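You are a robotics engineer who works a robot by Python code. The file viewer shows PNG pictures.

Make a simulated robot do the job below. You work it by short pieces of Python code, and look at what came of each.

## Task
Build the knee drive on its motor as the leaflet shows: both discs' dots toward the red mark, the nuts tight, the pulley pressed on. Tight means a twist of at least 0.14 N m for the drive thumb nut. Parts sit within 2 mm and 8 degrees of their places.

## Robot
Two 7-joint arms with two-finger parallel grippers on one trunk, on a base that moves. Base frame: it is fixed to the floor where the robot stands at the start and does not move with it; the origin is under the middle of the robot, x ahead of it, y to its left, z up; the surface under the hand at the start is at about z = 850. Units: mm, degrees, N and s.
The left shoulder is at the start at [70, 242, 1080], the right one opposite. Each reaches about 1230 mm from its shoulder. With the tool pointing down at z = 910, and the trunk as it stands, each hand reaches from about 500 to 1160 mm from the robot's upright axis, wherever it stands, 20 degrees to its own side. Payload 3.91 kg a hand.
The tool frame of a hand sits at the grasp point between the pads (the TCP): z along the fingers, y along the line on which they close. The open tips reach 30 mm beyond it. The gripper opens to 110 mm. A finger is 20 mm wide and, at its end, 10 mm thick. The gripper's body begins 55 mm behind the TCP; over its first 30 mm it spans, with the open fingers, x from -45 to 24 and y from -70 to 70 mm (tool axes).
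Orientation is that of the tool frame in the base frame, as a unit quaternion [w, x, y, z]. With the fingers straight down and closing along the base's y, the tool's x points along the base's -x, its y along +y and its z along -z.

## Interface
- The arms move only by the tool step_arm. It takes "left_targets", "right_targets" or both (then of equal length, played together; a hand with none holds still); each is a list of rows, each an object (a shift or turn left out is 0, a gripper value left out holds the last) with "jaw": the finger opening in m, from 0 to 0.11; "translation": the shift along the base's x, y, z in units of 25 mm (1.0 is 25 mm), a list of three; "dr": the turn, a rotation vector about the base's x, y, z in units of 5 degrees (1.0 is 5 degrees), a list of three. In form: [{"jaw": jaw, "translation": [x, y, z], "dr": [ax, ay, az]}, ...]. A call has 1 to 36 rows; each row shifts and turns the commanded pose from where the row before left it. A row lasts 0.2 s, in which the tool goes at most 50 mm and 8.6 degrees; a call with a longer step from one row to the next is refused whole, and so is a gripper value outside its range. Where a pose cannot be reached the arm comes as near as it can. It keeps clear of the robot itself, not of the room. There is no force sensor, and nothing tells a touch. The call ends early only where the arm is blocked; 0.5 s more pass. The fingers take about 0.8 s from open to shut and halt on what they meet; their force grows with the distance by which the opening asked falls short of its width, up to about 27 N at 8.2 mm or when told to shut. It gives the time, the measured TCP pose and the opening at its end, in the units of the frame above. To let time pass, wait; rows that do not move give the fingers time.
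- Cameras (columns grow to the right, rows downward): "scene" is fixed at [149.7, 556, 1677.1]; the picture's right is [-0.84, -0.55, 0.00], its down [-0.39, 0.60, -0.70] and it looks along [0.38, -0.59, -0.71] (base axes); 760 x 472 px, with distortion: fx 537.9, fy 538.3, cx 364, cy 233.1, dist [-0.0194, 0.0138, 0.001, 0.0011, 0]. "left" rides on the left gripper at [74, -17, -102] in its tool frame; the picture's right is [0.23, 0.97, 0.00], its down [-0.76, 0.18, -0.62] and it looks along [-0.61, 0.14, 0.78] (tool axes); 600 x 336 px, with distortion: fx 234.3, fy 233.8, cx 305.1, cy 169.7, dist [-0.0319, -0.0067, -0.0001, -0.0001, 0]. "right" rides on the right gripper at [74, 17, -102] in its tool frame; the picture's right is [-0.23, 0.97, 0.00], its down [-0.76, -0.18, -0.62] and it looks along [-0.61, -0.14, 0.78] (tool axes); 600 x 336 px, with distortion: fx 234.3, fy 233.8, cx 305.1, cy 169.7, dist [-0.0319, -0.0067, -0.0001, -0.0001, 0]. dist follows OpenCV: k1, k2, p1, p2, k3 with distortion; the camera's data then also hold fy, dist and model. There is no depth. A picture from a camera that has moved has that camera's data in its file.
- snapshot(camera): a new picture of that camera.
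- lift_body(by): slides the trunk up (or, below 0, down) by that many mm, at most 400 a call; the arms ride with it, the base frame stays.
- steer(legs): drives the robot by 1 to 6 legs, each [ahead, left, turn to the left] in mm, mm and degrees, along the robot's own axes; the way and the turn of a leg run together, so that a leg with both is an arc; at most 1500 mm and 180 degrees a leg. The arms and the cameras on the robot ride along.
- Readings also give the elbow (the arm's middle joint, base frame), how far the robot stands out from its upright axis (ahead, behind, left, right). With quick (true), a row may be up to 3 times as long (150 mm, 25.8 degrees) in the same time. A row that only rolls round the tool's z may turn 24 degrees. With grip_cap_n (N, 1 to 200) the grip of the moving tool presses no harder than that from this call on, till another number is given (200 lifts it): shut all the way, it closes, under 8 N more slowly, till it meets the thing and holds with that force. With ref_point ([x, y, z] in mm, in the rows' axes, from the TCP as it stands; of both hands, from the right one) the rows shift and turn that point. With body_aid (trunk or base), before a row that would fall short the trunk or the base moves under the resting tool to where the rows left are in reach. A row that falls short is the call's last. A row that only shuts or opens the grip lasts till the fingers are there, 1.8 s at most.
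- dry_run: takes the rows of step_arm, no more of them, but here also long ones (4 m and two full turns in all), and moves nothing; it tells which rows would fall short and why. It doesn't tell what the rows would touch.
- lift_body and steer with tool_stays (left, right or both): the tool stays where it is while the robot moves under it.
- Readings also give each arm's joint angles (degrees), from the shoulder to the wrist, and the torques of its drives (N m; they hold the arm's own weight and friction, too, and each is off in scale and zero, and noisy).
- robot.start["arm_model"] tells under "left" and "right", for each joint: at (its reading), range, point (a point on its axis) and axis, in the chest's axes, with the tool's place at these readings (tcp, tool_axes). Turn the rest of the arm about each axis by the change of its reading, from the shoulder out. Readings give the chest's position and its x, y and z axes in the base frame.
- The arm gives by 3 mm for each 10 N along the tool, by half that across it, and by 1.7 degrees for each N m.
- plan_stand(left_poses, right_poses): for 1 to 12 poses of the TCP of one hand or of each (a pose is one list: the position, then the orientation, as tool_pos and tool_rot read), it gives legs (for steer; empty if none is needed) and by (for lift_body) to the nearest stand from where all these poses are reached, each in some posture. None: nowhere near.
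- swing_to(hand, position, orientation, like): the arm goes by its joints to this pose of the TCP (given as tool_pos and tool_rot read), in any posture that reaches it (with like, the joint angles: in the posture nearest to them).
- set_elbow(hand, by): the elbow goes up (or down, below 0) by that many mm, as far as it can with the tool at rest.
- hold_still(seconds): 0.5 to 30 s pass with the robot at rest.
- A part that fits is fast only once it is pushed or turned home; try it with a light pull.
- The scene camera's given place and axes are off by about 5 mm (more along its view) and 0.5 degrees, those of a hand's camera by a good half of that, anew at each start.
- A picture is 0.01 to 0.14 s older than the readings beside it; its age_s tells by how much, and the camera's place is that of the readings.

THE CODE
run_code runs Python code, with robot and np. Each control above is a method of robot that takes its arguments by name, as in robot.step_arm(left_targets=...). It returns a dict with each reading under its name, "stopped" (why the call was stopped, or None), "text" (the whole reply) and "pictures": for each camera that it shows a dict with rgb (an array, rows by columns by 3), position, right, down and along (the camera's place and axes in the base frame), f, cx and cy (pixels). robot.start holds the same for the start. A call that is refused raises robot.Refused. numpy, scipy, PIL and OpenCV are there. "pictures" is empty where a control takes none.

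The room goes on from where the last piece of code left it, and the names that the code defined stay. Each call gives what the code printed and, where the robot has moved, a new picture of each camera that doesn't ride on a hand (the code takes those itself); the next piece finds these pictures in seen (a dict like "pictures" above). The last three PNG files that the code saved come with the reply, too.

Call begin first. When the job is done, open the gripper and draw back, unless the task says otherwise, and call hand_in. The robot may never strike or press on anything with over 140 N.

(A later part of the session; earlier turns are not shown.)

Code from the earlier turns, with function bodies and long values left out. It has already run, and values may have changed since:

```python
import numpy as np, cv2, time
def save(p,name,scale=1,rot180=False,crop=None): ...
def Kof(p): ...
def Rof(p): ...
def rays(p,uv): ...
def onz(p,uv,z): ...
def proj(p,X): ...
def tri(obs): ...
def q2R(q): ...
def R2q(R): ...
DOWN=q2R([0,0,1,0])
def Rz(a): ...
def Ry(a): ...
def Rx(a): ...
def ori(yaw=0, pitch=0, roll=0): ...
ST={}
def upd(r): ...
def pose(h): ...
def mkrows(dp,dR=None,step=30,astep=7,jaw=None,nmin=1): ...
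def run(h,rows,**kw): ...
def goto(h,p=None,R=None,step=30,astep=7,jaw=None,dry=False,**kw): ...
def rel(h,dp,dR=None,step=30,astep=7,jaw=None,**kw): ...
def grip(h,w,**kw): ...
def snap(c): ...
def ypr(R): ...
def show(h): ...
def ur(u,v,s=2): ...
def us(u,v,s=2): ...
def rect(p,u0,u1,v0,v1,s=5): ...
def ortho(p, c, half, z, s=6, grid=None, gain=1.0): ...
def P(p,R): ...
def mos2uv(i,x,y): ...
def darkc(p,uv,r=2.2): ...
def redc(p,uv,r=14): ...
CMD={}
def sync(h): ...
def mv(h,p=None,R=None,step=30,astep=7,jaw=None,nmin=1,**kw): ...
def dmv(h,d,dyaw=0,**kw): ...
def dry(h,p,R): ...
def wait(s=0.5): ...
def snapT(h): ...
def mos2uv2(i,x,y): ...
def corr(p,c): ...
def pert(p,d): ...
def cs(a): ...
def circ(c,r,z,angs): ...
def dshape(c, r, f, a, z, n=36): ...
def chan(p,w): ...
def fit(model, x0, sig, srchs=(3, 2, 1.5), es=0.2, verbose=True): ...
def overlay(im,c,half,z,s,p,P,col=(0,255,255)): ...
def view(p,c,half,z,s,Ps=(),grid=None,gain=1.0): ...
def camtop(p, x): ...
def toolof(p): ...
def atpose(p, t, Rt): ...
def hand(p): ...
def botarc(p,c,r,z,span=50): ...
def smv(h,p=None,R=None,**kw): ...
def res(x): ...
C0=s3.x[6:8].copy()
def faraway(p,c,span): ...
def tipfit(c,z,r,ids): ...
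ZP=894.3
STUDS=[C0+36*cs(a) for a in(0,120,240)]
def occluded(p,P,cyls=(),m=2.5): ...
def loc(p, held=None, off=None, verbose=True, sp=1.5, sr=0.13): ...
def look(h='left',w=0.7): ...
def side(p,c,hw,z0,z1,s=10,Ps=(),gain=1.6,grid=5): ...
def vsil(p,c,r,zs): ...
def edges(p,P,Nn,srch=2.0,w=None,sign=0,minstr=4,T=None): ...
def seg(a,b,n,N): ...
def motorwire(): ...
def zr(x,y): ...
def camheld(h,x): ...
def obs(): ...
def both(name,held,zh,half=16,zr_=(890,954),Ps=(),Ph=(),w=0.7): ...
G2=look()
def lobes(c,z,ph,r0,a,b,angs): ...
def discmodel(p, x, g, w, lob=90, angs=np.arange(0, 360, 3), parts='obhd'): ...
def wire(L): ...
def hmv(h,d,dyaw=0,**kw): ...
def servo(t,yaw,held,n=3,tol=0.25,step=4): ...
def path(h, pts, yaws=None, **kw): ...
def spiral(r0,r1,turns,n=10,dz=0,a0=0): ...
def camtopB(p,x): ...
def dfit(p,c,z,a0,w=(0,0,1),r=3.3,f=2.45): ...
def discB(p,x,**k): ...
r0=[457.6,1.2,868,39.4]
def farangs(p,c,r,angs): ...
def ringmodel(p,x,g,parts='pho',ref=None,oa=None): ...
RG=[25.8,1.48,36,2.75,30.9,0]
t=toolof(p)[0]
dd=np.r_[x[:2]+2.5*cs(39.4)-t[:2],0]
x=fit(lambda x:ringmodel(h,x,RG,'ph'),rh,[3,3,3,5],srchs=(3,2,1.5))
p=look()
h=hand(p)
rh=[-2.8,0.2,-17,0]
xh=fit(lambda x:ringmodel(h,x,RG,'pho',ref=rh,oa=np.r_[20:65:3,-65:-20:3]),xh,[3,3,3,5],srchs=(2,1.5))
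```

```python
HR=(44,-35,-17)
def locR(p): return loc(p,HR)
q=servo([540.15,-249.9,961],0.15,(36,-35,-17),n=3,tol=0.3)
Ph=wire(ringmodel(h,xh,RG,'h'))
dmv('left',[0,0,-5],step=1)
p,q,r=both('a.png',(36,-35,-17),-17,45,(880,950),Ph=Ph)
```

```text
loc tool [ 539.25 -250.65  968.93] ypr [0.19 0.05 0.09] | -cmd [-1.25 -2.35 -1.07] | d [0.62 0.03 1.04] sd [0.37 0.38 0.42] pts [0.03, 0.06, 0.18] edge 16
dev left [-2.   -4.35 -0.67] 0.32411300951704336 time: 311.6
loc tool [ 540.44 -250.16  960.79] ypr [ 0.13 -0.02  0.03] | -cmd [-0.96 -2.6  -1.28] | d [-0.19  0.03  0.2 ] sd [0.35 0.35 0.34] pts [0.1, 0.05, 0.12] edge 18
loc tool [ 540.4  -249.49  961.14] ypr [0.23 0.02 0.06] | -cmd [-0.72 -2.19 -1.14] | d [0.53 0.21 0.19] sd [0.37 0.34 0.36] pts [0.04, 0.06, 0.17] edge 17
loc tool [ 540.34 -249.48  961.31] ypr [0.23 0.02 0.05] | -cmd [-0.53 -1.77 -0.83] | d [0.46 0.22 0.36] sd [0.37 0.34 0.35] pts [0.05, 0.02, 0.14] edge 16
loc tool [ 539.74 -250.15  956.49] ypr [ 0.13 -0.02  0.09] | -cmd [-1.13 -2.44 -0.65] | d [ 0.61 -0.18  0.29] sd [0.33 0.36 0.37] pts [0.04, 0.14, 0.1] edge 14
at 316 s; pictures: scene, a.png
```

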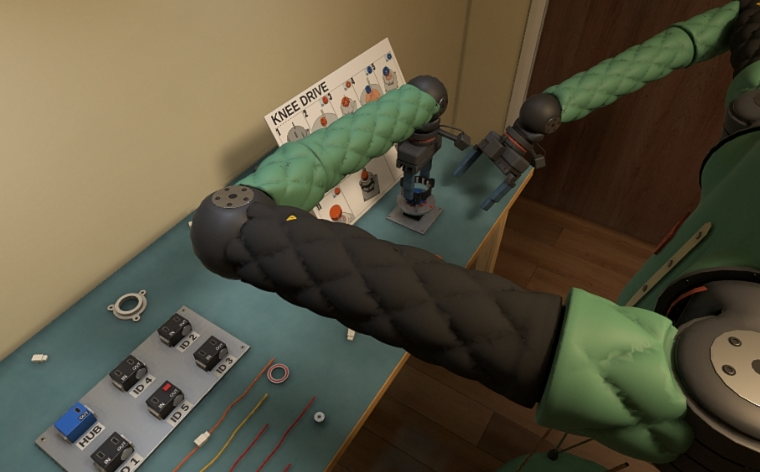

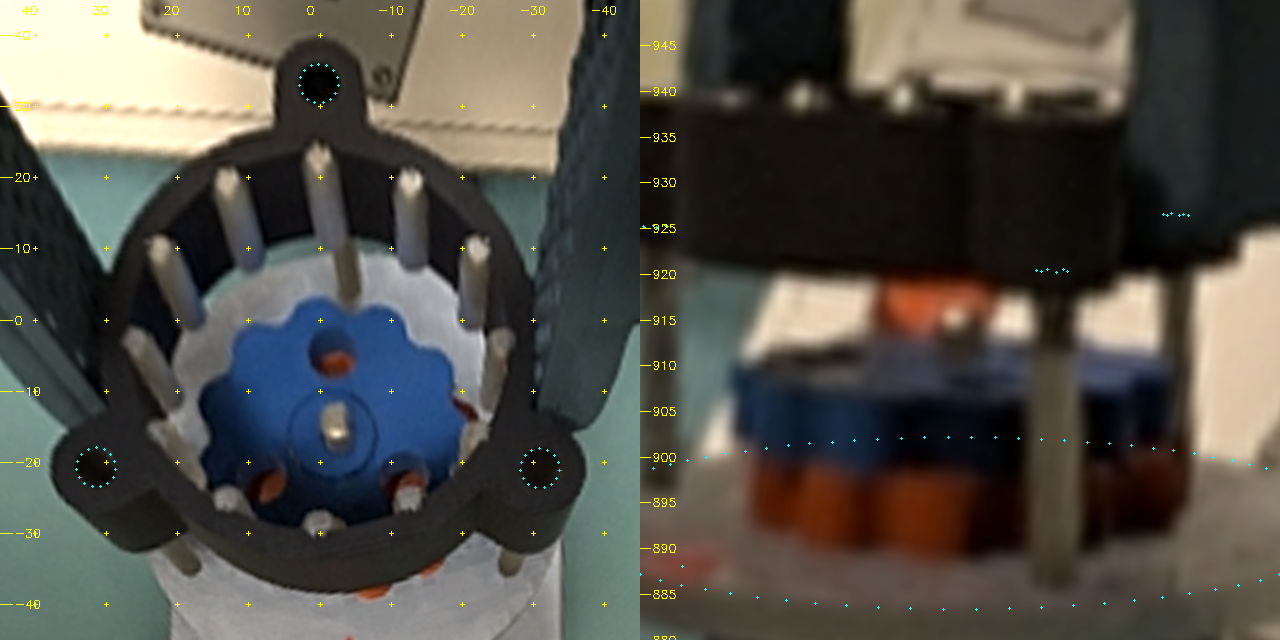

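```python
def descend(zs,held,base,lim=1.6,step=1.5):
    # zs: wanted true heights; base: true-cmd offset in z when free
    for z in zs:
        dmv('left',[0,0,z-base-CMD['left'][0][2]],step=step)
        q=loc(look(),held); t=toolof(q)[0]
        if t[2]-z>lim: print('blocked at',t[2],'give',t[2]-z); return False,q
    return True,q
HR=(36,-35,-17)
dmv('left',[0.1,0.1,0])
ok,q=descend([951,947,943,939,935,931,928.5],HR,-1.1)
p,q,r=both('a.png',HR,-17,45,(880,950),Ph=Ph,w=0)
```

```text
loc tool [ 539.5  -249.89  951.57] ypr [0.09 0.12 0.05] | -cmd [-1.47 -2.28 -0.53] | d [0.01 0.09 0.5 ] sd [0.33 0.37 0.37] pts [0.1, 0.18, 0.05] edge 14
dev left [-2.07 -4.09 -0.2 ] 0.41316395143327866 time: 319.4
loc tool [ 539.84 -249.76  947.77] ypr [0.09 0.06 0.1 ] | -cmd [-1.13 -2.15 -0.33] | d [-0.33  0.92  1.67] sd [0.32 0.42 0.35] pts [0.14, 0.13, 0.04] edge 13
loc tool [ 540.65 -249.75  943.29] ypr [ 0.19 -0.08  0.09] | -cmd [-0.32 -2.14 -0.81] | d [-0.76 -0.65 -0.04] sd [0.31 0.3  0.3 ] pts [0.02, 0.06, 0.08] edge 16
loc tool [ 539.76 -249.75  939.66] ypr [0.11 0.09 0.08] | -cmd [-1.21 -2.14 -0.44] | d [0.54 0.46 0.63] sd [0.3 0.3 0.3] pts [0.09, 0.06, 0.02] edge 11
loc tool [ 539.84 -249.67  935.9 ] ypr [-0.04  0.05 -0.03] | -cmd [-1.12 -2.06 -0.2 ] | d [-0.55 -0.08 -0.16] sd [0.3  0.33 0.32] pts [0.15, 0.04, 0.14] edge 15
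loc tool [ 540.26 -250.34  931.62] ypr [0.15 0.   0.15] | -cmd [-0.71 -2.73 -0.48] | d [-0.8   0.   -0.43] sd [0.3  0.31 0.31] pts [0.18, 0.14, 0.08] edge 13
loc tool [ 539.76 -250.28  928.63] ypr [0.02 0.03 0.15] | -cmd [-1.2  -2.67 -0.97] | d [-0.18 -0.29 -0.56] sd [0.33 0.3  0.32] pts [0.22, 0.09, 0.1] edge 12
loc tool [ 539.75 -250.27  928.65] ypr [0.02 0.04 0.15] | -cmd [-1.21 -2.66 -0.95] | d [-0.2  -0.28 -0.54] sd [0.32 0.3  0.32] pts [0.22, 0.09, 0.1] edge 12
at 328 s; pictures: scene, a.png
```

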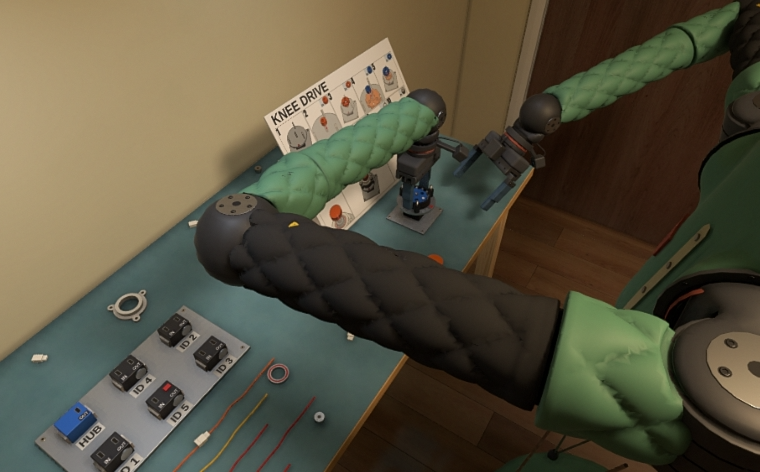

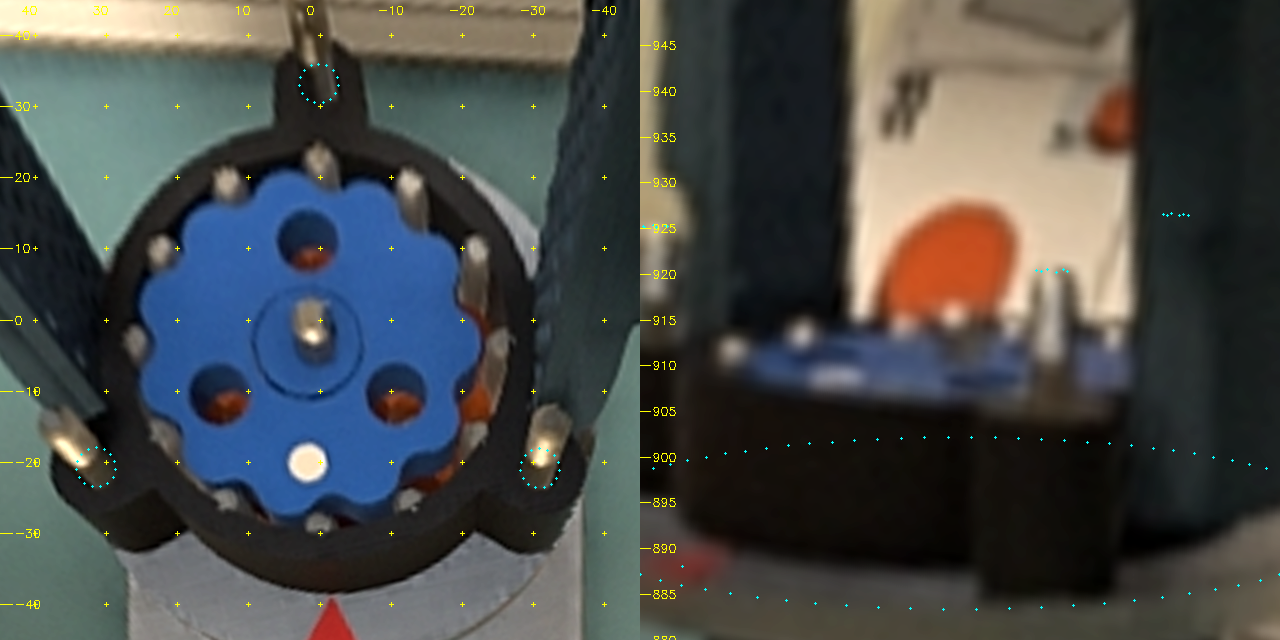

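```python
dmv('left',[0,0,-2.2],step=1); q=loc(look(),HR)
dmv('left',[0,0,1.5])
grip('left',70)
dmv('left',[0,0,35],step=8); grip('left',105)
MCYL=[(C0,31,ZP,ZP+17.5),(C0,3,ZP,916)]+[(c,6.5,ZP,ZP+17.5) for c in STUDS]
q=loc(look())
x=fit(lambda x:discB(q,x,parts='hd'),[*(C0+[0,1.5]),ZP+16,180],[3,3,3,5]); print(x[:2]-C0)
xr=fit(lambda x:ringmodel(q,x,RG,'p'),[*C0,ZP+17.5,0],[3,3,3,5]); print(xr[:2]-C0)
smv('left',[552,-231,960],ori(0,-25))
q=loc(look()); QTOP=q
save(view(q,C0,45,ZP+16,11,[np.concatenate([circ(C0+14.5*cs(a),2.5,ZP+16,np.arange(0,360,20))[0] for a in (0,120,240)])],gain=1.3),'a.png')
smv('left',[550,-150,1000],ori(0))
smv('left',[588,6,940],ori(0)); K1=look(); save(K1,'l.png',2,True)
```

```text
loc tool [ 539.9  -249.89  928.46] ypr [ 0.07 -0.02 -0.02] | -cmd [-1.06 -2.28  1.06] | d [ 0.16 -1.15  0.58] sd [0.32 0.34 0.31] pts [0.19, 0.13, 0.07] edge 8
loc tool [ 540.08 -250.34  963.84] ypr [ 0.13 -0.13  0.12] | -cmd [-0.88 -2.73 -0.06] | d [ 1.34 -0.42  1.06] sd [0.41 0.37 0.22] pts [0.17, 0.06, 0.21] edge 48
fit [ 537.06 -248.19  910.52  180.19] n 66 of 66 mad 0.1
[-0.25  1.51]
fit [ 537.06 -249.55  911.41    0.09] n 96 of 96 mad 0.18
[-0.25  0.14]
loc tool [ 551.18 -232.91  959.58] ypr [  0.12 -25.22   0.06] | -cmd [-0.82 -1.91 -0.42] | d [-1.08 -0.26 -0.23] sd [0.36 0.38 0.15] pts [0.43, 0.06, 0.03, 0.06, 0.09] edge 75
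at 339 s; pictures: scene, a.png, l.png
```

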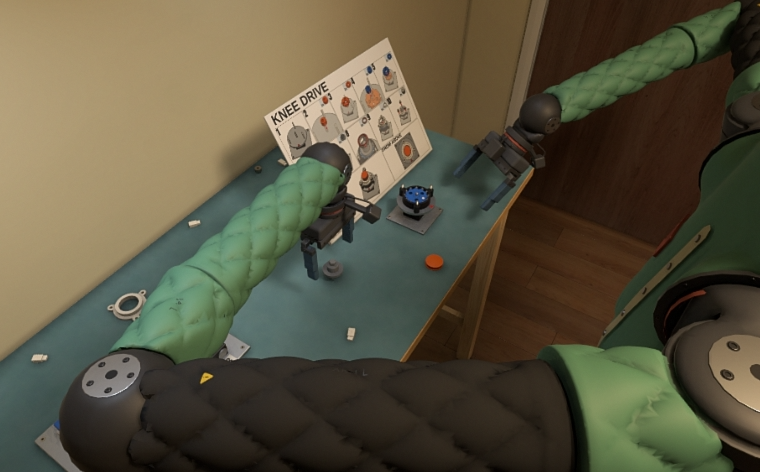

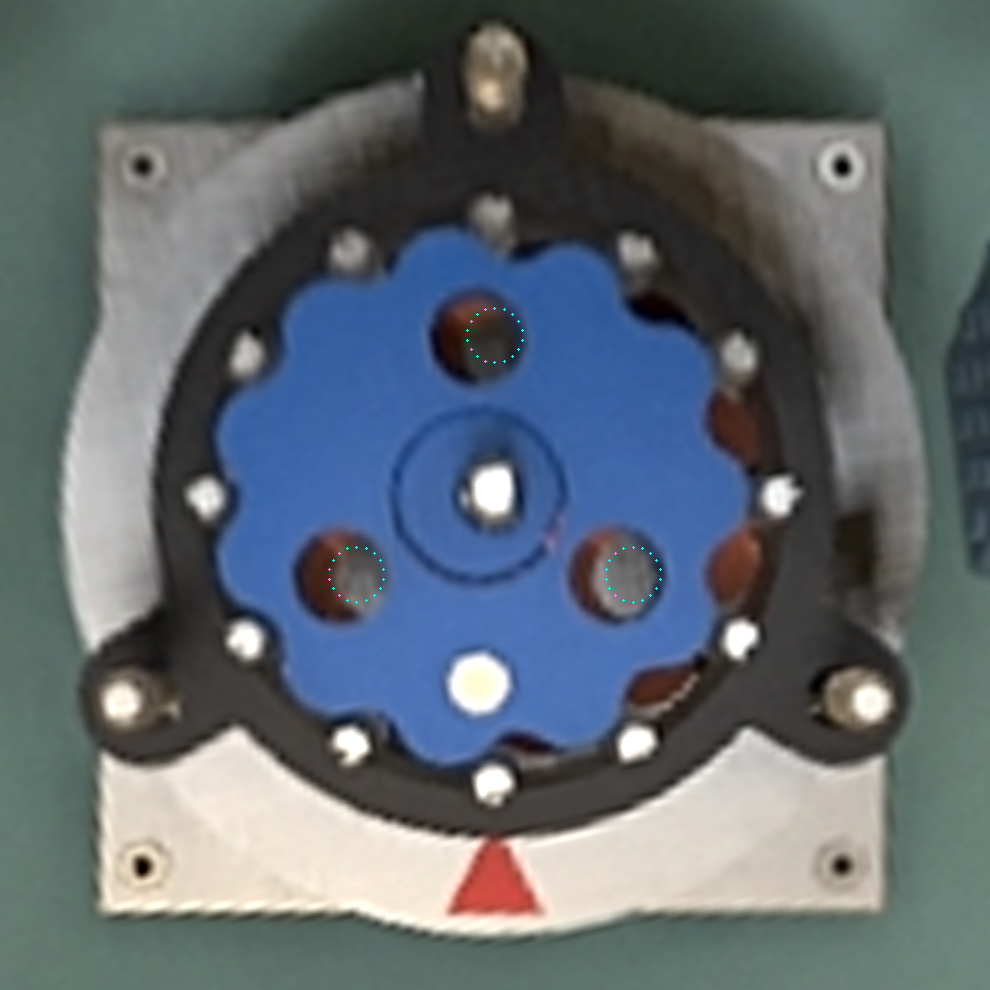

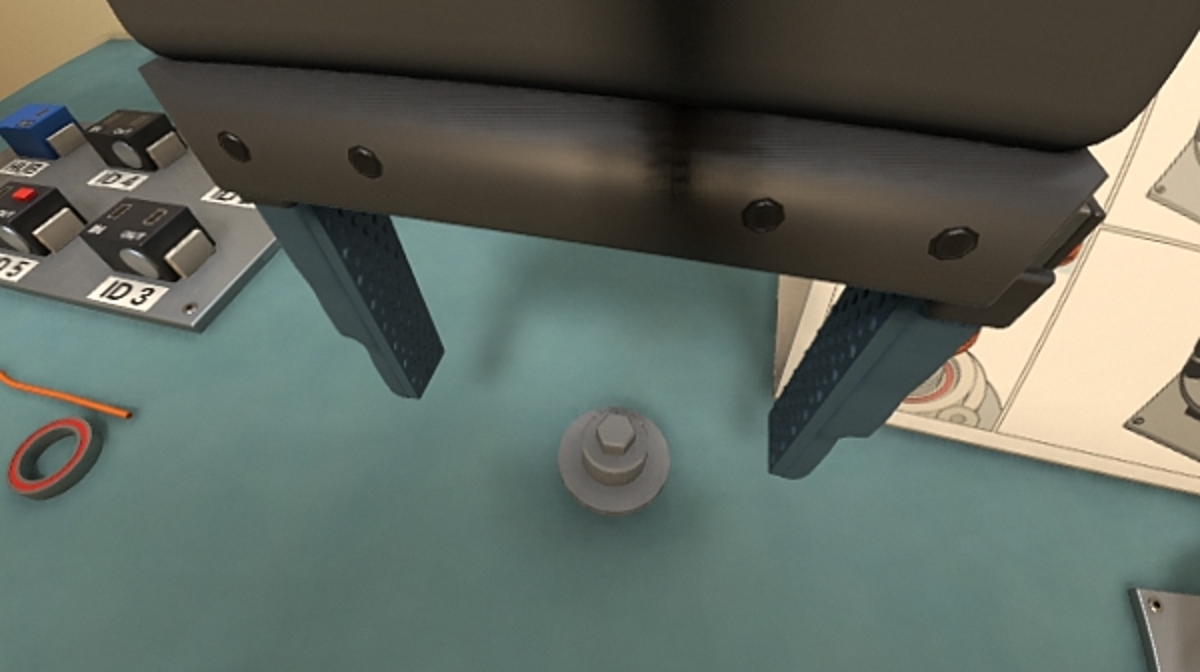

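```python
smv('left',[570,10,960],ori(-13,20),jaw=110)
smv('left',[535,8,905],ori(-13,42)); K2=look(); show('left')
smv('left',[560,40,960],ori(-60,30))
smv('left',[575,60,905],ori(-88,42)); K3=look(); show('left')
ck=np.array([588,6.])
save(np.hstack([side(K2,ck,30,840,900,12,gain=1.4),side(K3,ck,30,840,900,12,gain=1.4)]),'a.png')
save(np.hstack([ortho(K1,ck,28,z,10,5,1.3) for z in (869,882,890)]),'b.png')
print(K2['position'],K3['position'])
```

```text
left [532.4   5.6 904.7] ypr [-12.87  41.98  -0.1 ] w 110.0 q [81.7, 40.2, -106.7, 133.5, 26.5, -77.1, 92.8] t 342.2
left [572.   57.8 902.9] ypr [-87.72  42.2   -0.27] w 110.0 q [90.8, 51.4, -113.6, 117.7, 104.7, -31.5, -36.9] t 346.7
[413.58  19.04 929.41] [551.86 176.83 929.62]
at 347 s; pictures: scene, a.png, b.png
```

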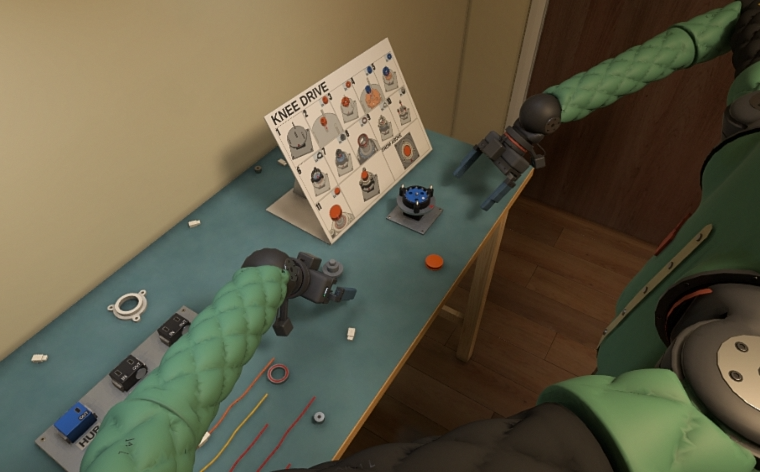

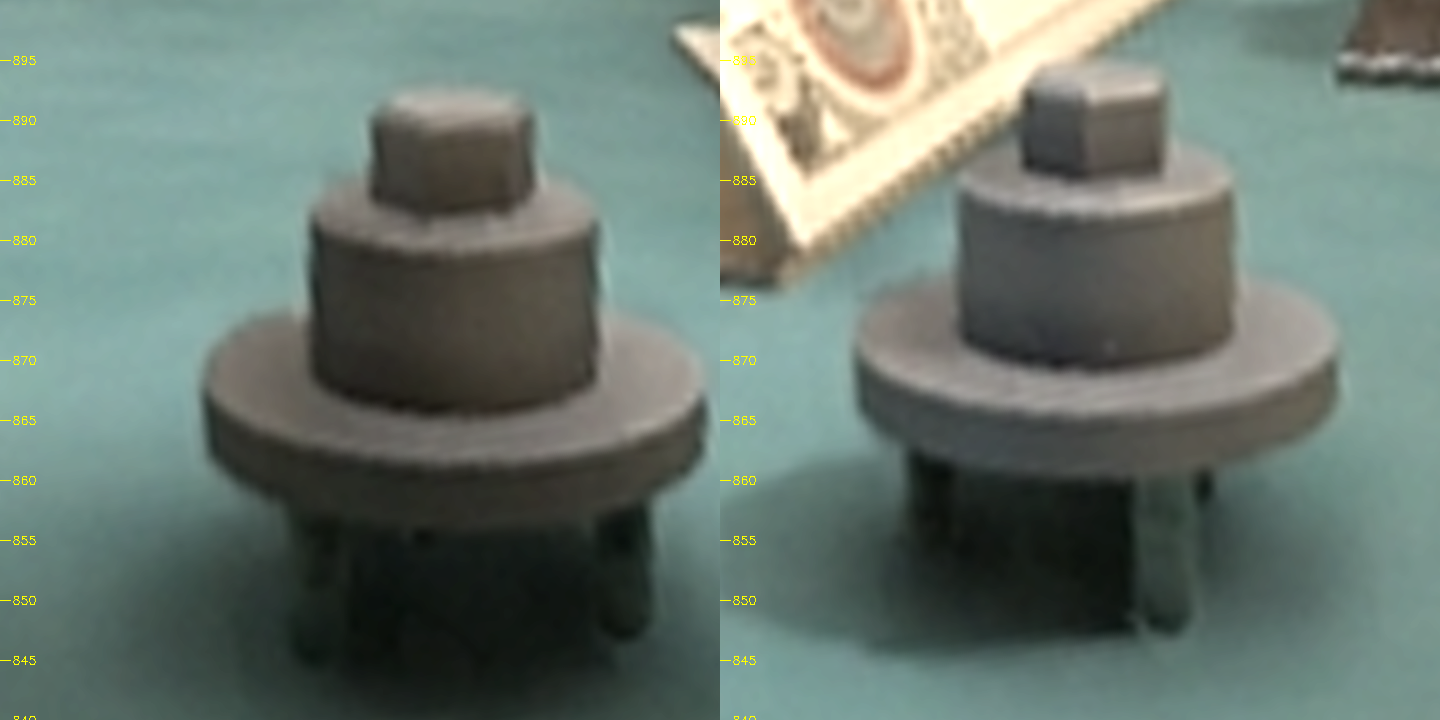

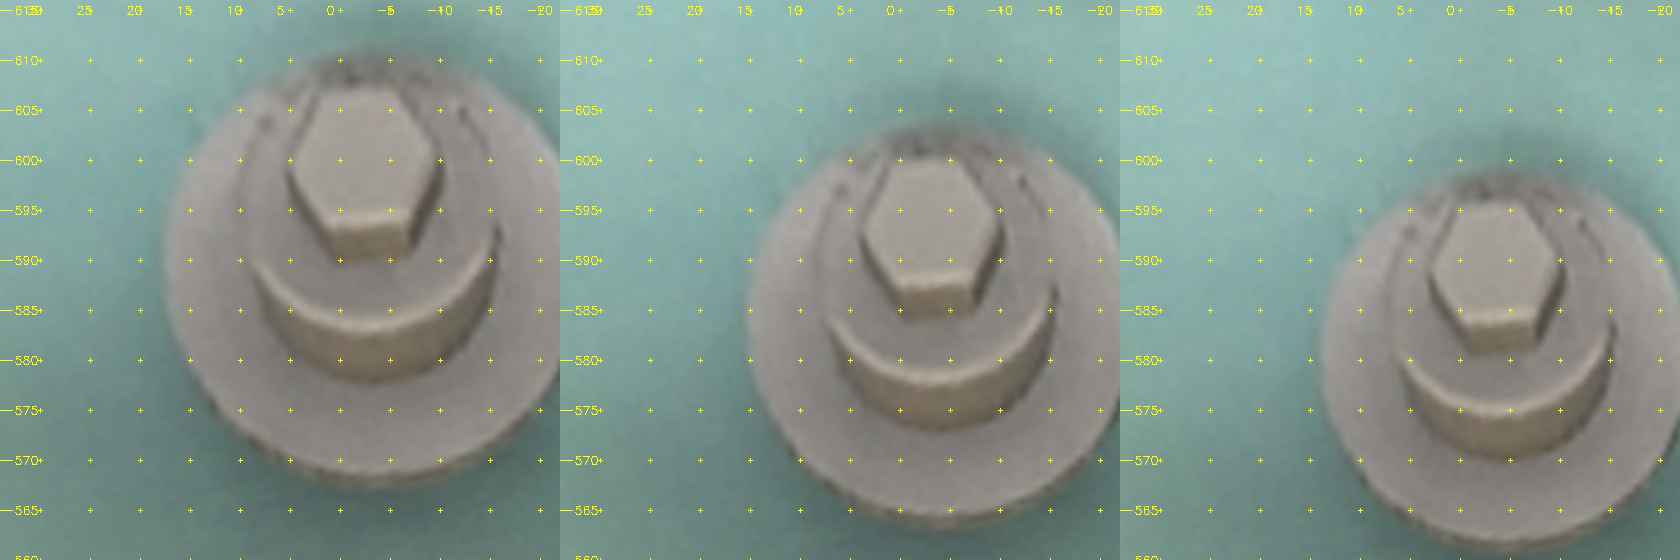

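```python
def hexpts(c,af,z,a,ks=range(6),n=6):
    P=[];Nn=[]
    for k in ks:
        u=cs(a+60*k); v=cs(a+60*k+90); t=np.linspace(-1,1,n)*af/2*np.tan(np.pi/6)*0.65
        P.append(np.c_[np.asarray(c[:2])+af/2*u+t[:,None]*v,np.full(n,z)]); Nn.append(np.tile(np.r_[u,0],(n,1)))
    return np.concatenate(P),np.concatenate(Nn)
def azim(p,c): return np.degrees(np.arctan2(*(p['position'][:2]-np.asarray(c[:2]))[::-1]))
KG=[20.7,5,12,14.5,12,22]  # flange r, thick, hub r, hub h, hex af, hex top above flange top
def carside(p,x,g,az,pins):
    c=np.array(x[:2]); z=x[2]; a=x[3]; V=dict(T=(0,0,1.))
    L=[(p,*vsil(p,c,g[0],z-np.linspace(1,4,4)),V),(p,*vsil(p,c,g[2],z+np.linspace(7,12,5)),V),
       (p,*circ(c,g[0],z,az+np.arange(-60,61,6)),{}),(p,*circ(c,g[0],z-g[1],az+np.arange(-60,61,6)),dict(minstr=2)),
       (p,*circ(c,g[2],z,az+np.arange(-50,51,8)),{}),(p,*circ(c,g[2],z+g[3]-.5,az+np.arange(-50,51,8)),{})]
    for k in pins: L.append((p,*vsil(p,c+14.5*cs(a+120*k),2.5,z-np.linspace(11,16,6)),dict(minstr=2,**V)))
    return L
k0=[588.5,-3,869.5,5]
ims=[]
for p,pins in((K2,(1,2)),(K3,(0,1))):
    az=azim(p,k0)
    x=fit(lambda x:carside(p,x[:4],x[4:],az,pins),k0+KG,[1.5,1.5,1.5,5,1,1,1,1,1,1],srchs=(2.5,2,1.5))
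    ims.append(side(p,x,30,840,900,12,wire(carside(p,x[:4],x[4:],az,pins))+[hexpts(x,12,x[2]+22,x[3])[0]],1.6))
save(np.hstack(ims),'a.png')
smv('left',[570,40,970],ori(-50,20))
smv('left',[590,-1,935],ori(5,0),jaw=56); K4=look(); print(toolof(K4)[0])
save(np.hstack([ortho(K4,k0,28,z,12,5,1.3) for z in (869.5,891.5)]),'b.png')
```

```text
fit [589.31  -1.94 868.89   6.06  21.22   4.99  12.19  13.61  12.    22.  ] n 107 of 110 mad 0.1
fit [588.76  -3.74 869.7    5.07  21.25   5.03  12.11  13.6   12.    22.  ] n 107 of 110 mad 0.1
[589.2   -3.88 933.9 ]
at 352 s; pictures: scene, a.png, b.png
```

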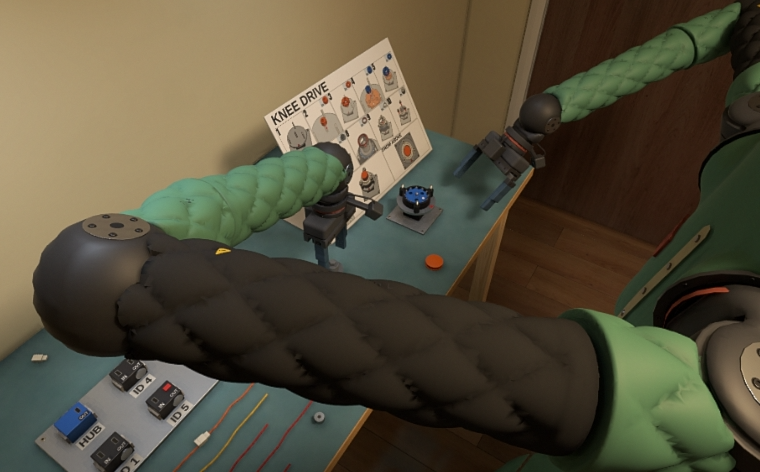

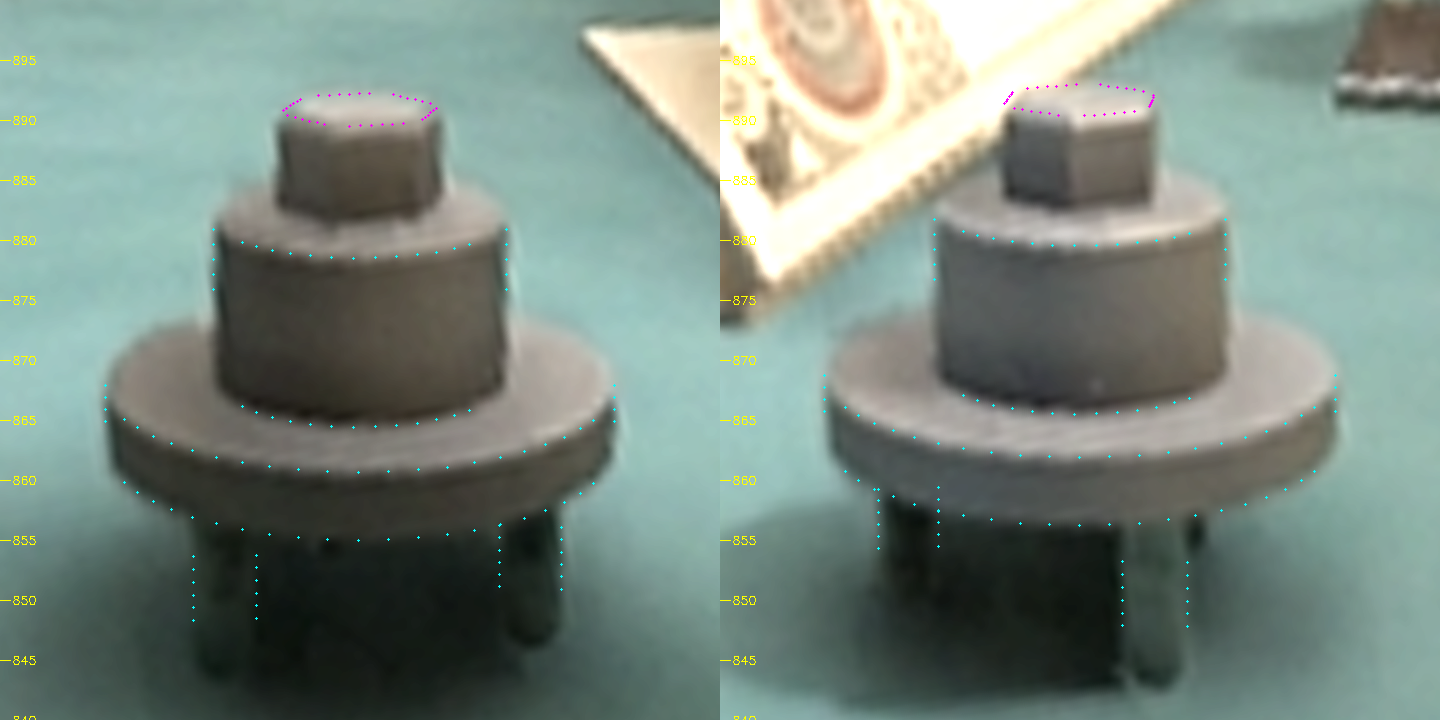

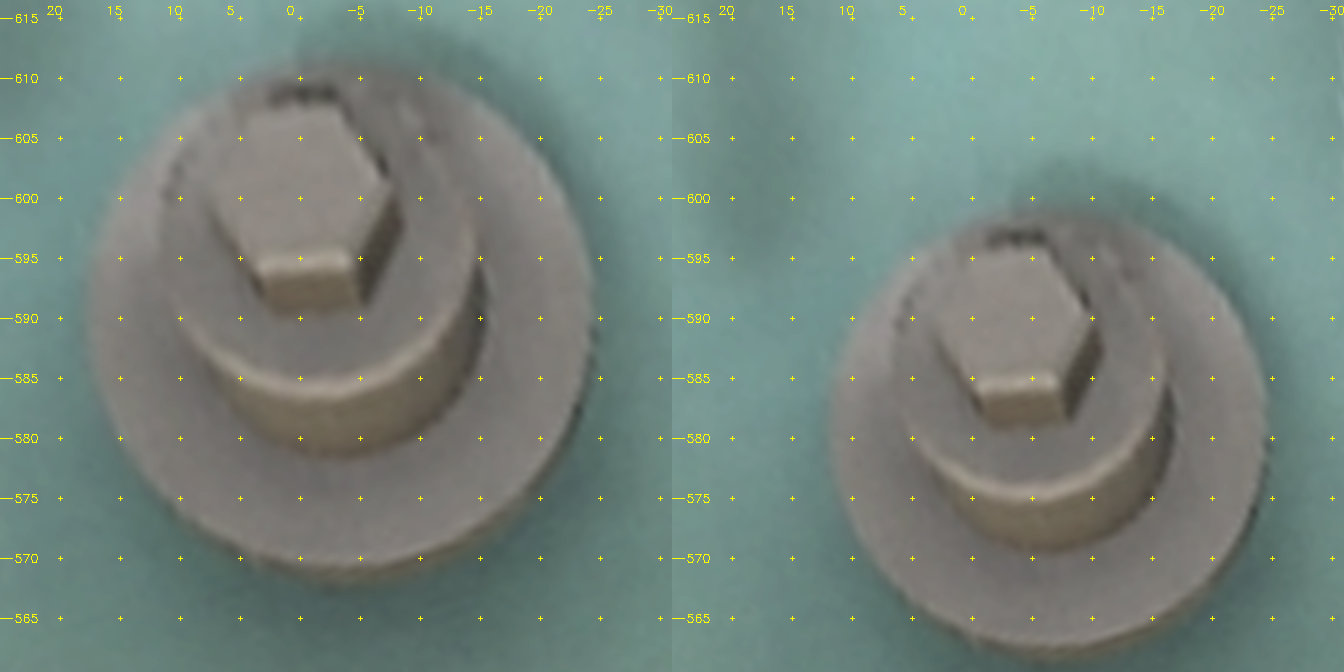

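```python
KG=[21.1,5,12.1,14,12,22]
def cartop(p,x,az,fl):
    c=np.array(x[:2]); z=x[2]; a=x[3]
    return [(p,*circ(c,21.1,z,fl),dict(w=(1,-1,0),sign=-1,minstr=2)),(p,*circ(c,12.1,z,az+np.arange(-45,46,6)),dict(w=(0,0,1),sign=1)),(p,*circ(c,12.1,z+13.3,az+np.arange(-45,46,6)),dict(w=(.33,.33,.33),sign=-1)),(p,*hexpts(c,12,z+21.3,a,(2,3,4)),dict(w=(.33,.33,.33),sign=-1))]
az=azim(K4,k0); fl=farangs(K4,k0,21,np.arange(0,360,5)); fl=fl[(fl>35)&(fl<325)]
x=fit(lambda x:cartop(K4,x,az,fl),[589.5,-3.2,869.3,5.5],[2,2,1,5])
t=toolof(K4)[0]
dmv('left',[x[0]-t[0],x[1]-t[1],-20],0.5,step=8,jaw=36); dmv('left',[0,0,-11],step=4)
p=look(); h=hand(p); t=toolof(p)[0]; print(t,pose('left')[0])
az=azim(h,(0,0)); flh=np.r_[np.arange(-35,-20,3),np.arange(25,40,3)]
x=fit(lambda x:cartop(h,x,az,flh),[0,0,869.3-t[2],0],[2,2,1,5])
save(view(h,(0,0),(32,40),x[2],12,wire(cartop(h,x,az,flh))+[circ(x,21.1,x[2],np.arange(0,360,5))[0]],10,1.3),'a.png')
```

```text
fit [590.11  -3.4  869.84   3.63] n 78 of 78 mad 0.1
[590.59  -3.05 902.26] [590.2  -3.3 901.6]
fit [ -0.14   0.36 -32.79  -2.61] n 60 of 60 mad 0.1
at 355 s; pictures: scene, a.png
```

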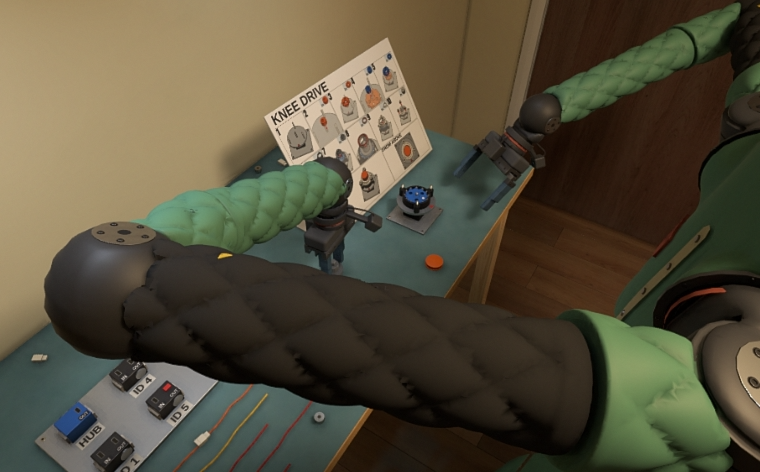

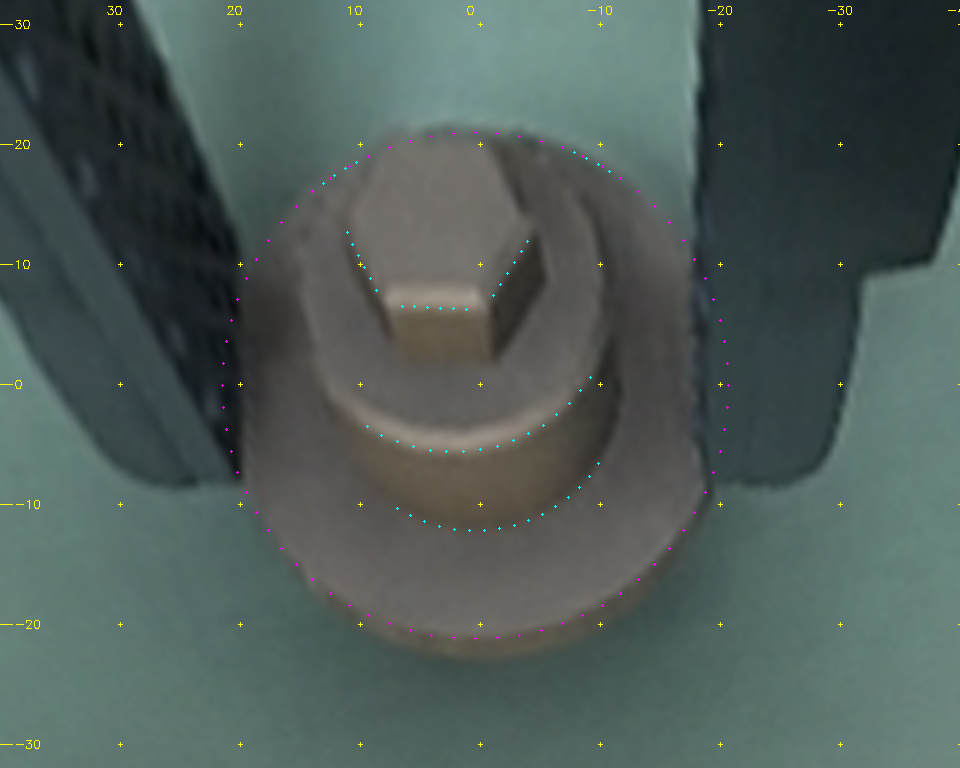

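```python
hmv('left',[0,0.1,-0.8])
grip('left',27); grip('left',0); print(ST['left_width'])
p=look(); h=hand(p); xk=fit(lambda x:cartop(h,x,az,flh),[0,0,-32,0],[2,2,1,5])
dmv('left',[0,0,8],step=4); dmv('left',[0,0,100])
smv('left',[545,-100,1010],ori(0))
smv('left',[538.3,-247.7,1010],ori(0))
HK=(22,-52,-10)
ims=[];KV=[]
for yaw in (0,-30,30):
    smv('left',[538.3,-247.7,978],ori(yaw),step=10)
    p=look(); q=loc(p,HK); r=obs(); KV.append((q,r))
    t,Rt=toolof(q); Rh=Rt*DOWN.inv(); c=t+Rh.apply(xk[:3]); x=[*c,ypr(Rt)[0]]
    ims.append(side(r,C0,26,905,957,10,wire(carside(r,x,KG,azim(r,c),(0,1,2)))+motorwire(),1.3))
save(np.hstack(ims),'a.png')
h=hand(KV[0][0]); xk=fit(lambda x:cartop(h,x,az,flh),[0,0,-32,0],[2,2,1,5])
save(view(h,(0,0),(32,40),xk[2],12,wire(cartop(h,xk,az,flh))+[circ(xk,21.1,xk[2],np.arange(0,360,5))[0]],10,1.3),'b.png')
```

```text
23.2
fit [ -0.05   0.27 -31.97  -2.68] n 58 of 60 mad 0.1
dev left [-2.   -3.88 -1.1 ] 0.2799302813873306 time: 358.9
dev left [-3.2 -3.  -1.4] 0.2806902870644475 time: 360.3
loc tool [ 537.15 -250.29  976.81] ypr [-0.04  0.09  0.13] | -cmd [-1.15 -2.59 -1.19] | d [-0.32 -0.28  0.56] sd [0.38 0.42 0.27] pts [0.06, 0.07, 0.12] edge 27
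loc tool [ 537.58 -250.59  975.98] ypr [-29.85  -0.09  -0.04] | -cmd [-0.72 -2.89 -2.02] | d [-0.19 -0.43  0.7 ] sd [0.38 0.36 0.27] pts [0.1, 0.08, 0.09, 0.1] edge 32
loc tool [ 536.84 -249.75  977.23] ypr [30.01 -0.05  0.02] | -cmd [-1.46 -2.05 -0.77] | d [ 0.24 -0.56 -0.42] sd [0.37 0.38 0.26] pts [0.05, 0.07, 0.08, 0.07] edge 30
fit [ -0.07   0.33 -31.98  -0.61] n 59 of 60 mad 0.1
at 370 s; pictures: scene, a.png, b.png
```

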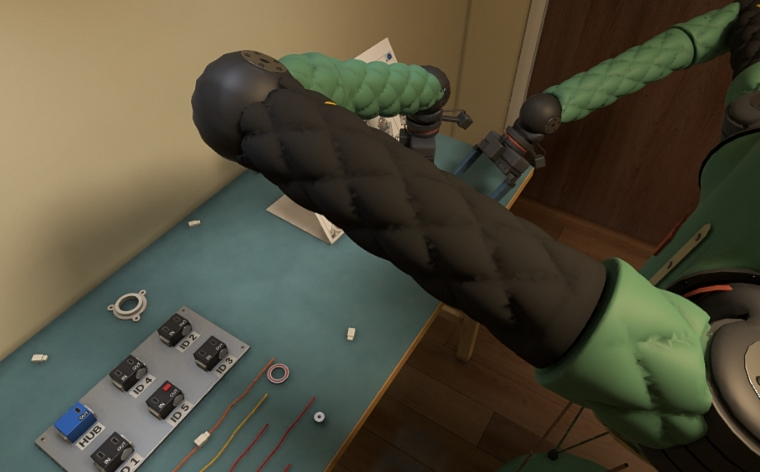

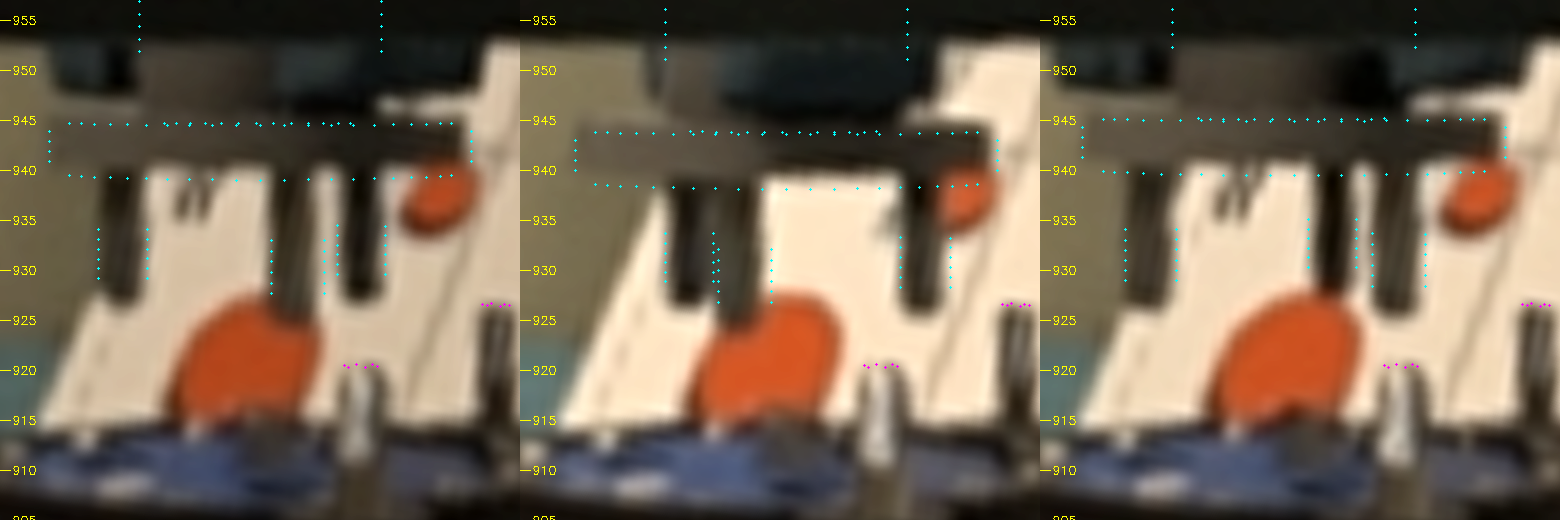

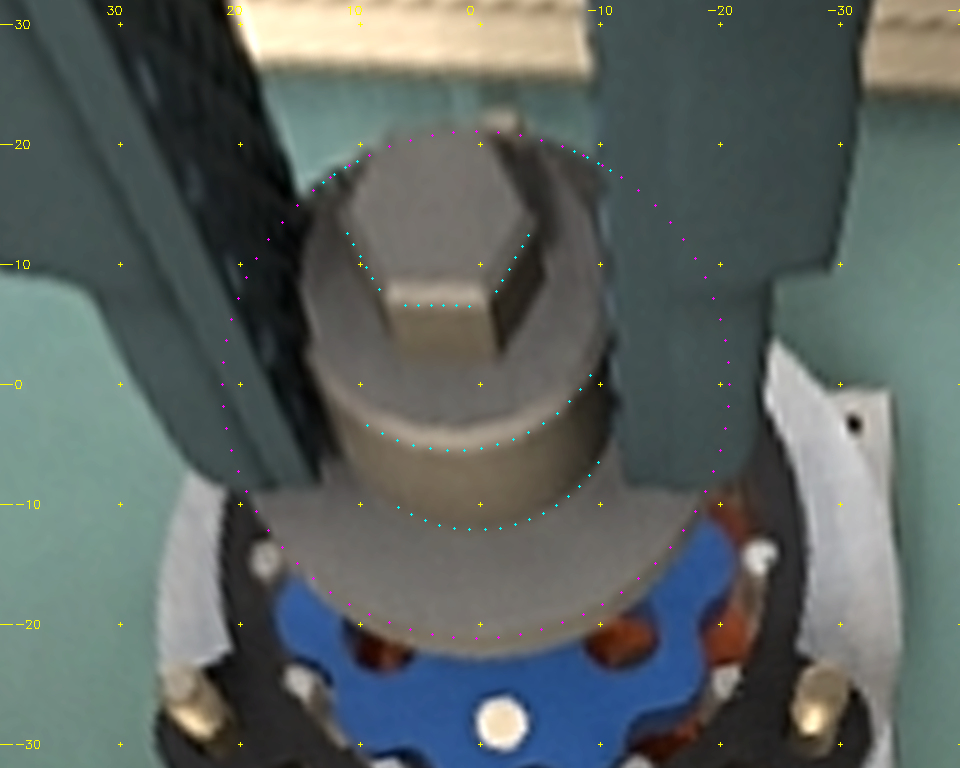

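```python
def pinm(x):
    L=[]
    for i,(q,r) in enumerate(KV):
        t,Rt=toolof(q); c=t+(Rt*DOWN.inv()).apply(xk[:3]); a=ypr(Rt)[0]+x[0]
        v=c[:2]-r['position'][:2]; v/=np.linalg.norm(v); c2=c[:2]+x[2+i]*np.array([v[1],-v[0]])
        for k in range(3):
            P,Nn=vsil(r,c2+14.5*cs(a+120*k),x[1],c[2]-np.linspace(13,15.5,4))
            if i==1 and k==1: P,Nn=P[:4],Nn[:4]
            if i==1 and k==2: P,Nn=P[4:],Nn[4:]
            L.append((r,P,Nn,dict(T=(0,0,1.),w=(.33,.33,.33),sign=1)))
    return L
xx=fit(pinm,[0,2.3,0,0,0],[5,.5,2,2,2],srchs=(1.5,1.2,1.2))
for m in pinm(xx):
    e,n,ok=edges(m[0],m[1],m[2],1.2,**m[3]); print(np.round(((e-proj(m[0],m[1]))*n).sum(1),2))
```

```text
fit [-0.93  2.2  -0.2  -0.37 -0.07] n 64 of 64 mad 0.09
[ 0.   0.  -0.1 -0.1  0.  -0.1 -0.1 -0.1]
[-0.2 -0.1  0.   0.   0.3  0.2  0.1  0. ]
[ 0.1  0.2  0.2  0.3 -0.1  0.   0.1  0.1]
[ 0.   0.   0.1  0.1  0.   0.  -0.1 -0.1]
[-0.1 -0.1  0.  -0.1]
[ 0.1  0.  -0.1 -0.2]
[-0.1  0.   0.   0.  -0.1 -0.2 -0.2 -0.2]
[0.1 0.  0.  0.1 0.2 0.2 0.1 0.1]
[-0.1 -0.1 -0.1  0.   0.1  0.  -0.1 -0.1]
at 370 s; pictures: none, as the robot has not moved
```

```python
smv('left',[538.6,-247.4,968],ori(1.0),step=5)
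q=servo([537.5,-250.0,963],1.1,HK,n=2,tol=0.35)
base=toolof(q)[0][2]-CMD['left'][0][2]; print(base)
ok,q=descend([958.5,955,951,948,945.5],HK,base)
Ph=wire(cartop(h,xk,az,flh))
p,q,r=both('a.png',HK,-32,40,(880,950),Ph=Ph,w=0)
```

```text
loc tool [ 537.41 -249.67  967.52] ypr [ 1.21 -0.29 -0.08] | -cmd [-1.19 -2.27 -0.48] | d [0.39 0.42 0.61] sd [0.35 0.38 0.26] pts [0.04, 0.12, 0.16] edge 27
loc tool [ 537.58 -249.81  962.58] ypr [ 1.15 -0.28 -0.16] | -cmd [-1.11 -2.08 -0.9 ] | d [-0.27  0.9   0.98] sd [0.34 0.35 0.24] pts [0.07, 0.1, 0.13] edge 26
-0.8996415182562032
loc tool [ 537.4  -249.54  958.53] ypr [ 1.21 -0.27 -0.1 ] | -cmd [-1.29 -1.81 -0.87] | d [ 0.75 -0.41  1.4 ] sd [0.34 0.37 0.27] pts [0.04, 0.11, 0.24] edge 21
loc tool [ 537.42 -249.84  954.8 ] ypr [ 1.21 -0.24 -0.08] | -cmd [-1.27 -2.11 -1.1 ] | d [-0.19 -0.65 -0.58] sd [0.51 0.37 0.27] pts [0.16, 0.07, 0.15] edge 20
loc tool [ 537.28 -249.96  951.64] ypr [ 1.21 -0.19 -0.07] | -cmd [-1.41 -2.23 -0.26] | d [ 0.19  0.7  -0.1 ] sd [0.34 0.32 0.24] pts [0.12, 0.09, 0.1] edge 22
loc tool [ 537.84 -249.59  947.92] ypr [ 1.15 -0.23 -0.08] | -cmd [-0.85 -1.86 -0.98] | d [-0.19 -0.02  0.53] sd [0.32 0.39 0.25] pts [0.06, 0.09, 0.17] edge 23
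loc tool [ 537.53 -249.64  946.48] ypr [ 1.16 -0.19 -0.19] | -cmd [-1.16 -1.91  0.08] | d [0.12 1.31 0.78] sd [0.3  0.33 0.24] pts [0.04, 0.14, 0.16] edge 21
loc tool [ 537.5  -249.66  946.52] ypr [ 1.16 -0.18 -0.19] | -cmd [-1.19 -1.93  0.12] | d [0.08 1.29 0.81] sd [0.31 0.34 0.24] pts [0.09, 0.16, 0.14] edge 21
at 381 s; pictures: scene, a.png
```

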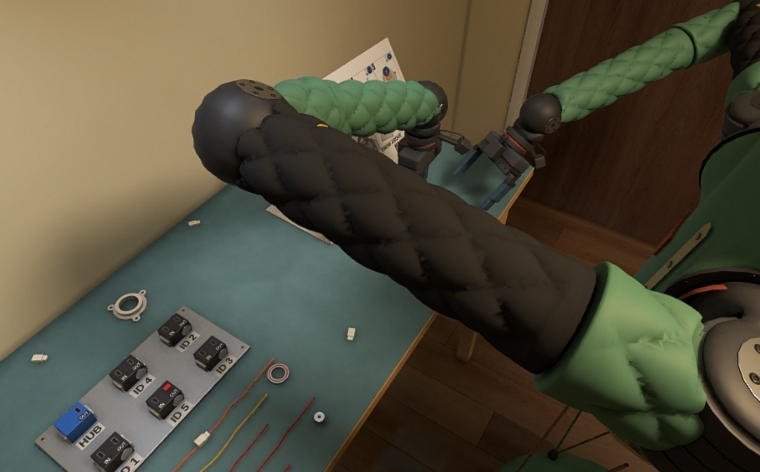

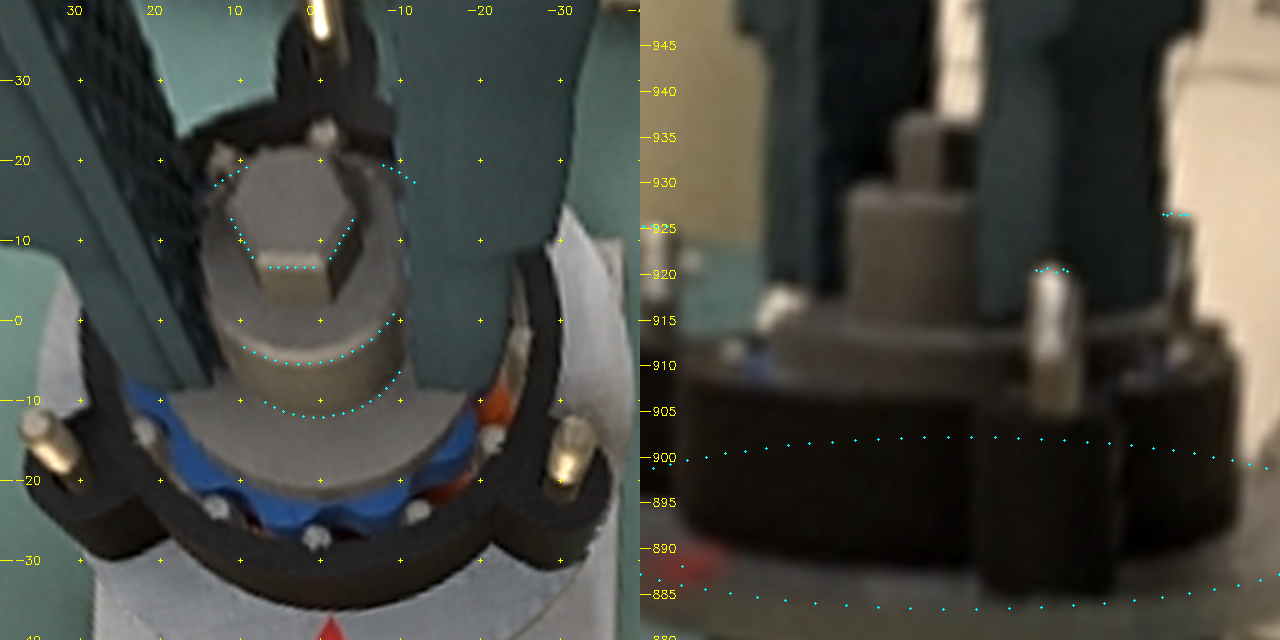

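```python
dmv('left',[0,0,0.5]); grip('left',34)
dmv('left',[0,0,35],step=8); grip('left',90)
MCYL=[(C0,31,ZP,ZP+17.5),(C0,21,ZP,915.3),(C0,12,ZP,929.3),(C0,7,ZP,937.3)]+[(c,6.5,ZP,ZP+17.5) for c in STUDS]
q=loc(look()); r=obs()
az=azim(q,C0); fl=np.r_[np.arange(50,110,4),np.arange(-110,-50,4)]
x=fit(lambda x:cartop(q,x,az,fl),[*C0,915.3,0],[2,2,1,5]); print(x[:2]-C0); xcar=x
save(np.hstack([view(q,C0,40,915.3,8,wire(cartop(q,x,az,fl))),side(r,C0,35,880,950,640/70,wire(carside(r,x,KG,azim(r,C0),())),1.4)[:640]]),'a.png')
smv('left',[545,-100,1010],ori(0))
smv('left',[537,238,925],ori(0),jaw=60); Bg=look(); show('left')
save(ortho(Bg,(536,238),(45,60),857.5,10,10),'b.png')
```

```text
loc tool [ 537.5  -249.67  980.54] ypr [ 1.13 -0.12  0.19] | -cmd [-1.19 -1.94 -1.36] | d [-0.54  0.23 -0.07] sd [0.39 0.42 0.23] pts [0.11, 0.12, 0.09] edge 53
fit [ 537.43 -249.57  913.8     0.33] n 70 of 80 mad 0.09
[0.12 0.12]
dev left [-3.6 -4.3 -0.4] 0.11459152082900123 time: 386.8
dev left [-3.4 -3.2 -0.3] 0.19847820387380002 time: 390.0
left [533.6 234.7 924.7] ypr [ 0.11 -0.11  0.11] w 59.8 q [106.8, 57.2, -124.6, 124.5, 85.6, -68.2, 65.6] t 390.7
at 391 s; pictures: scene, a.png, b.png
```

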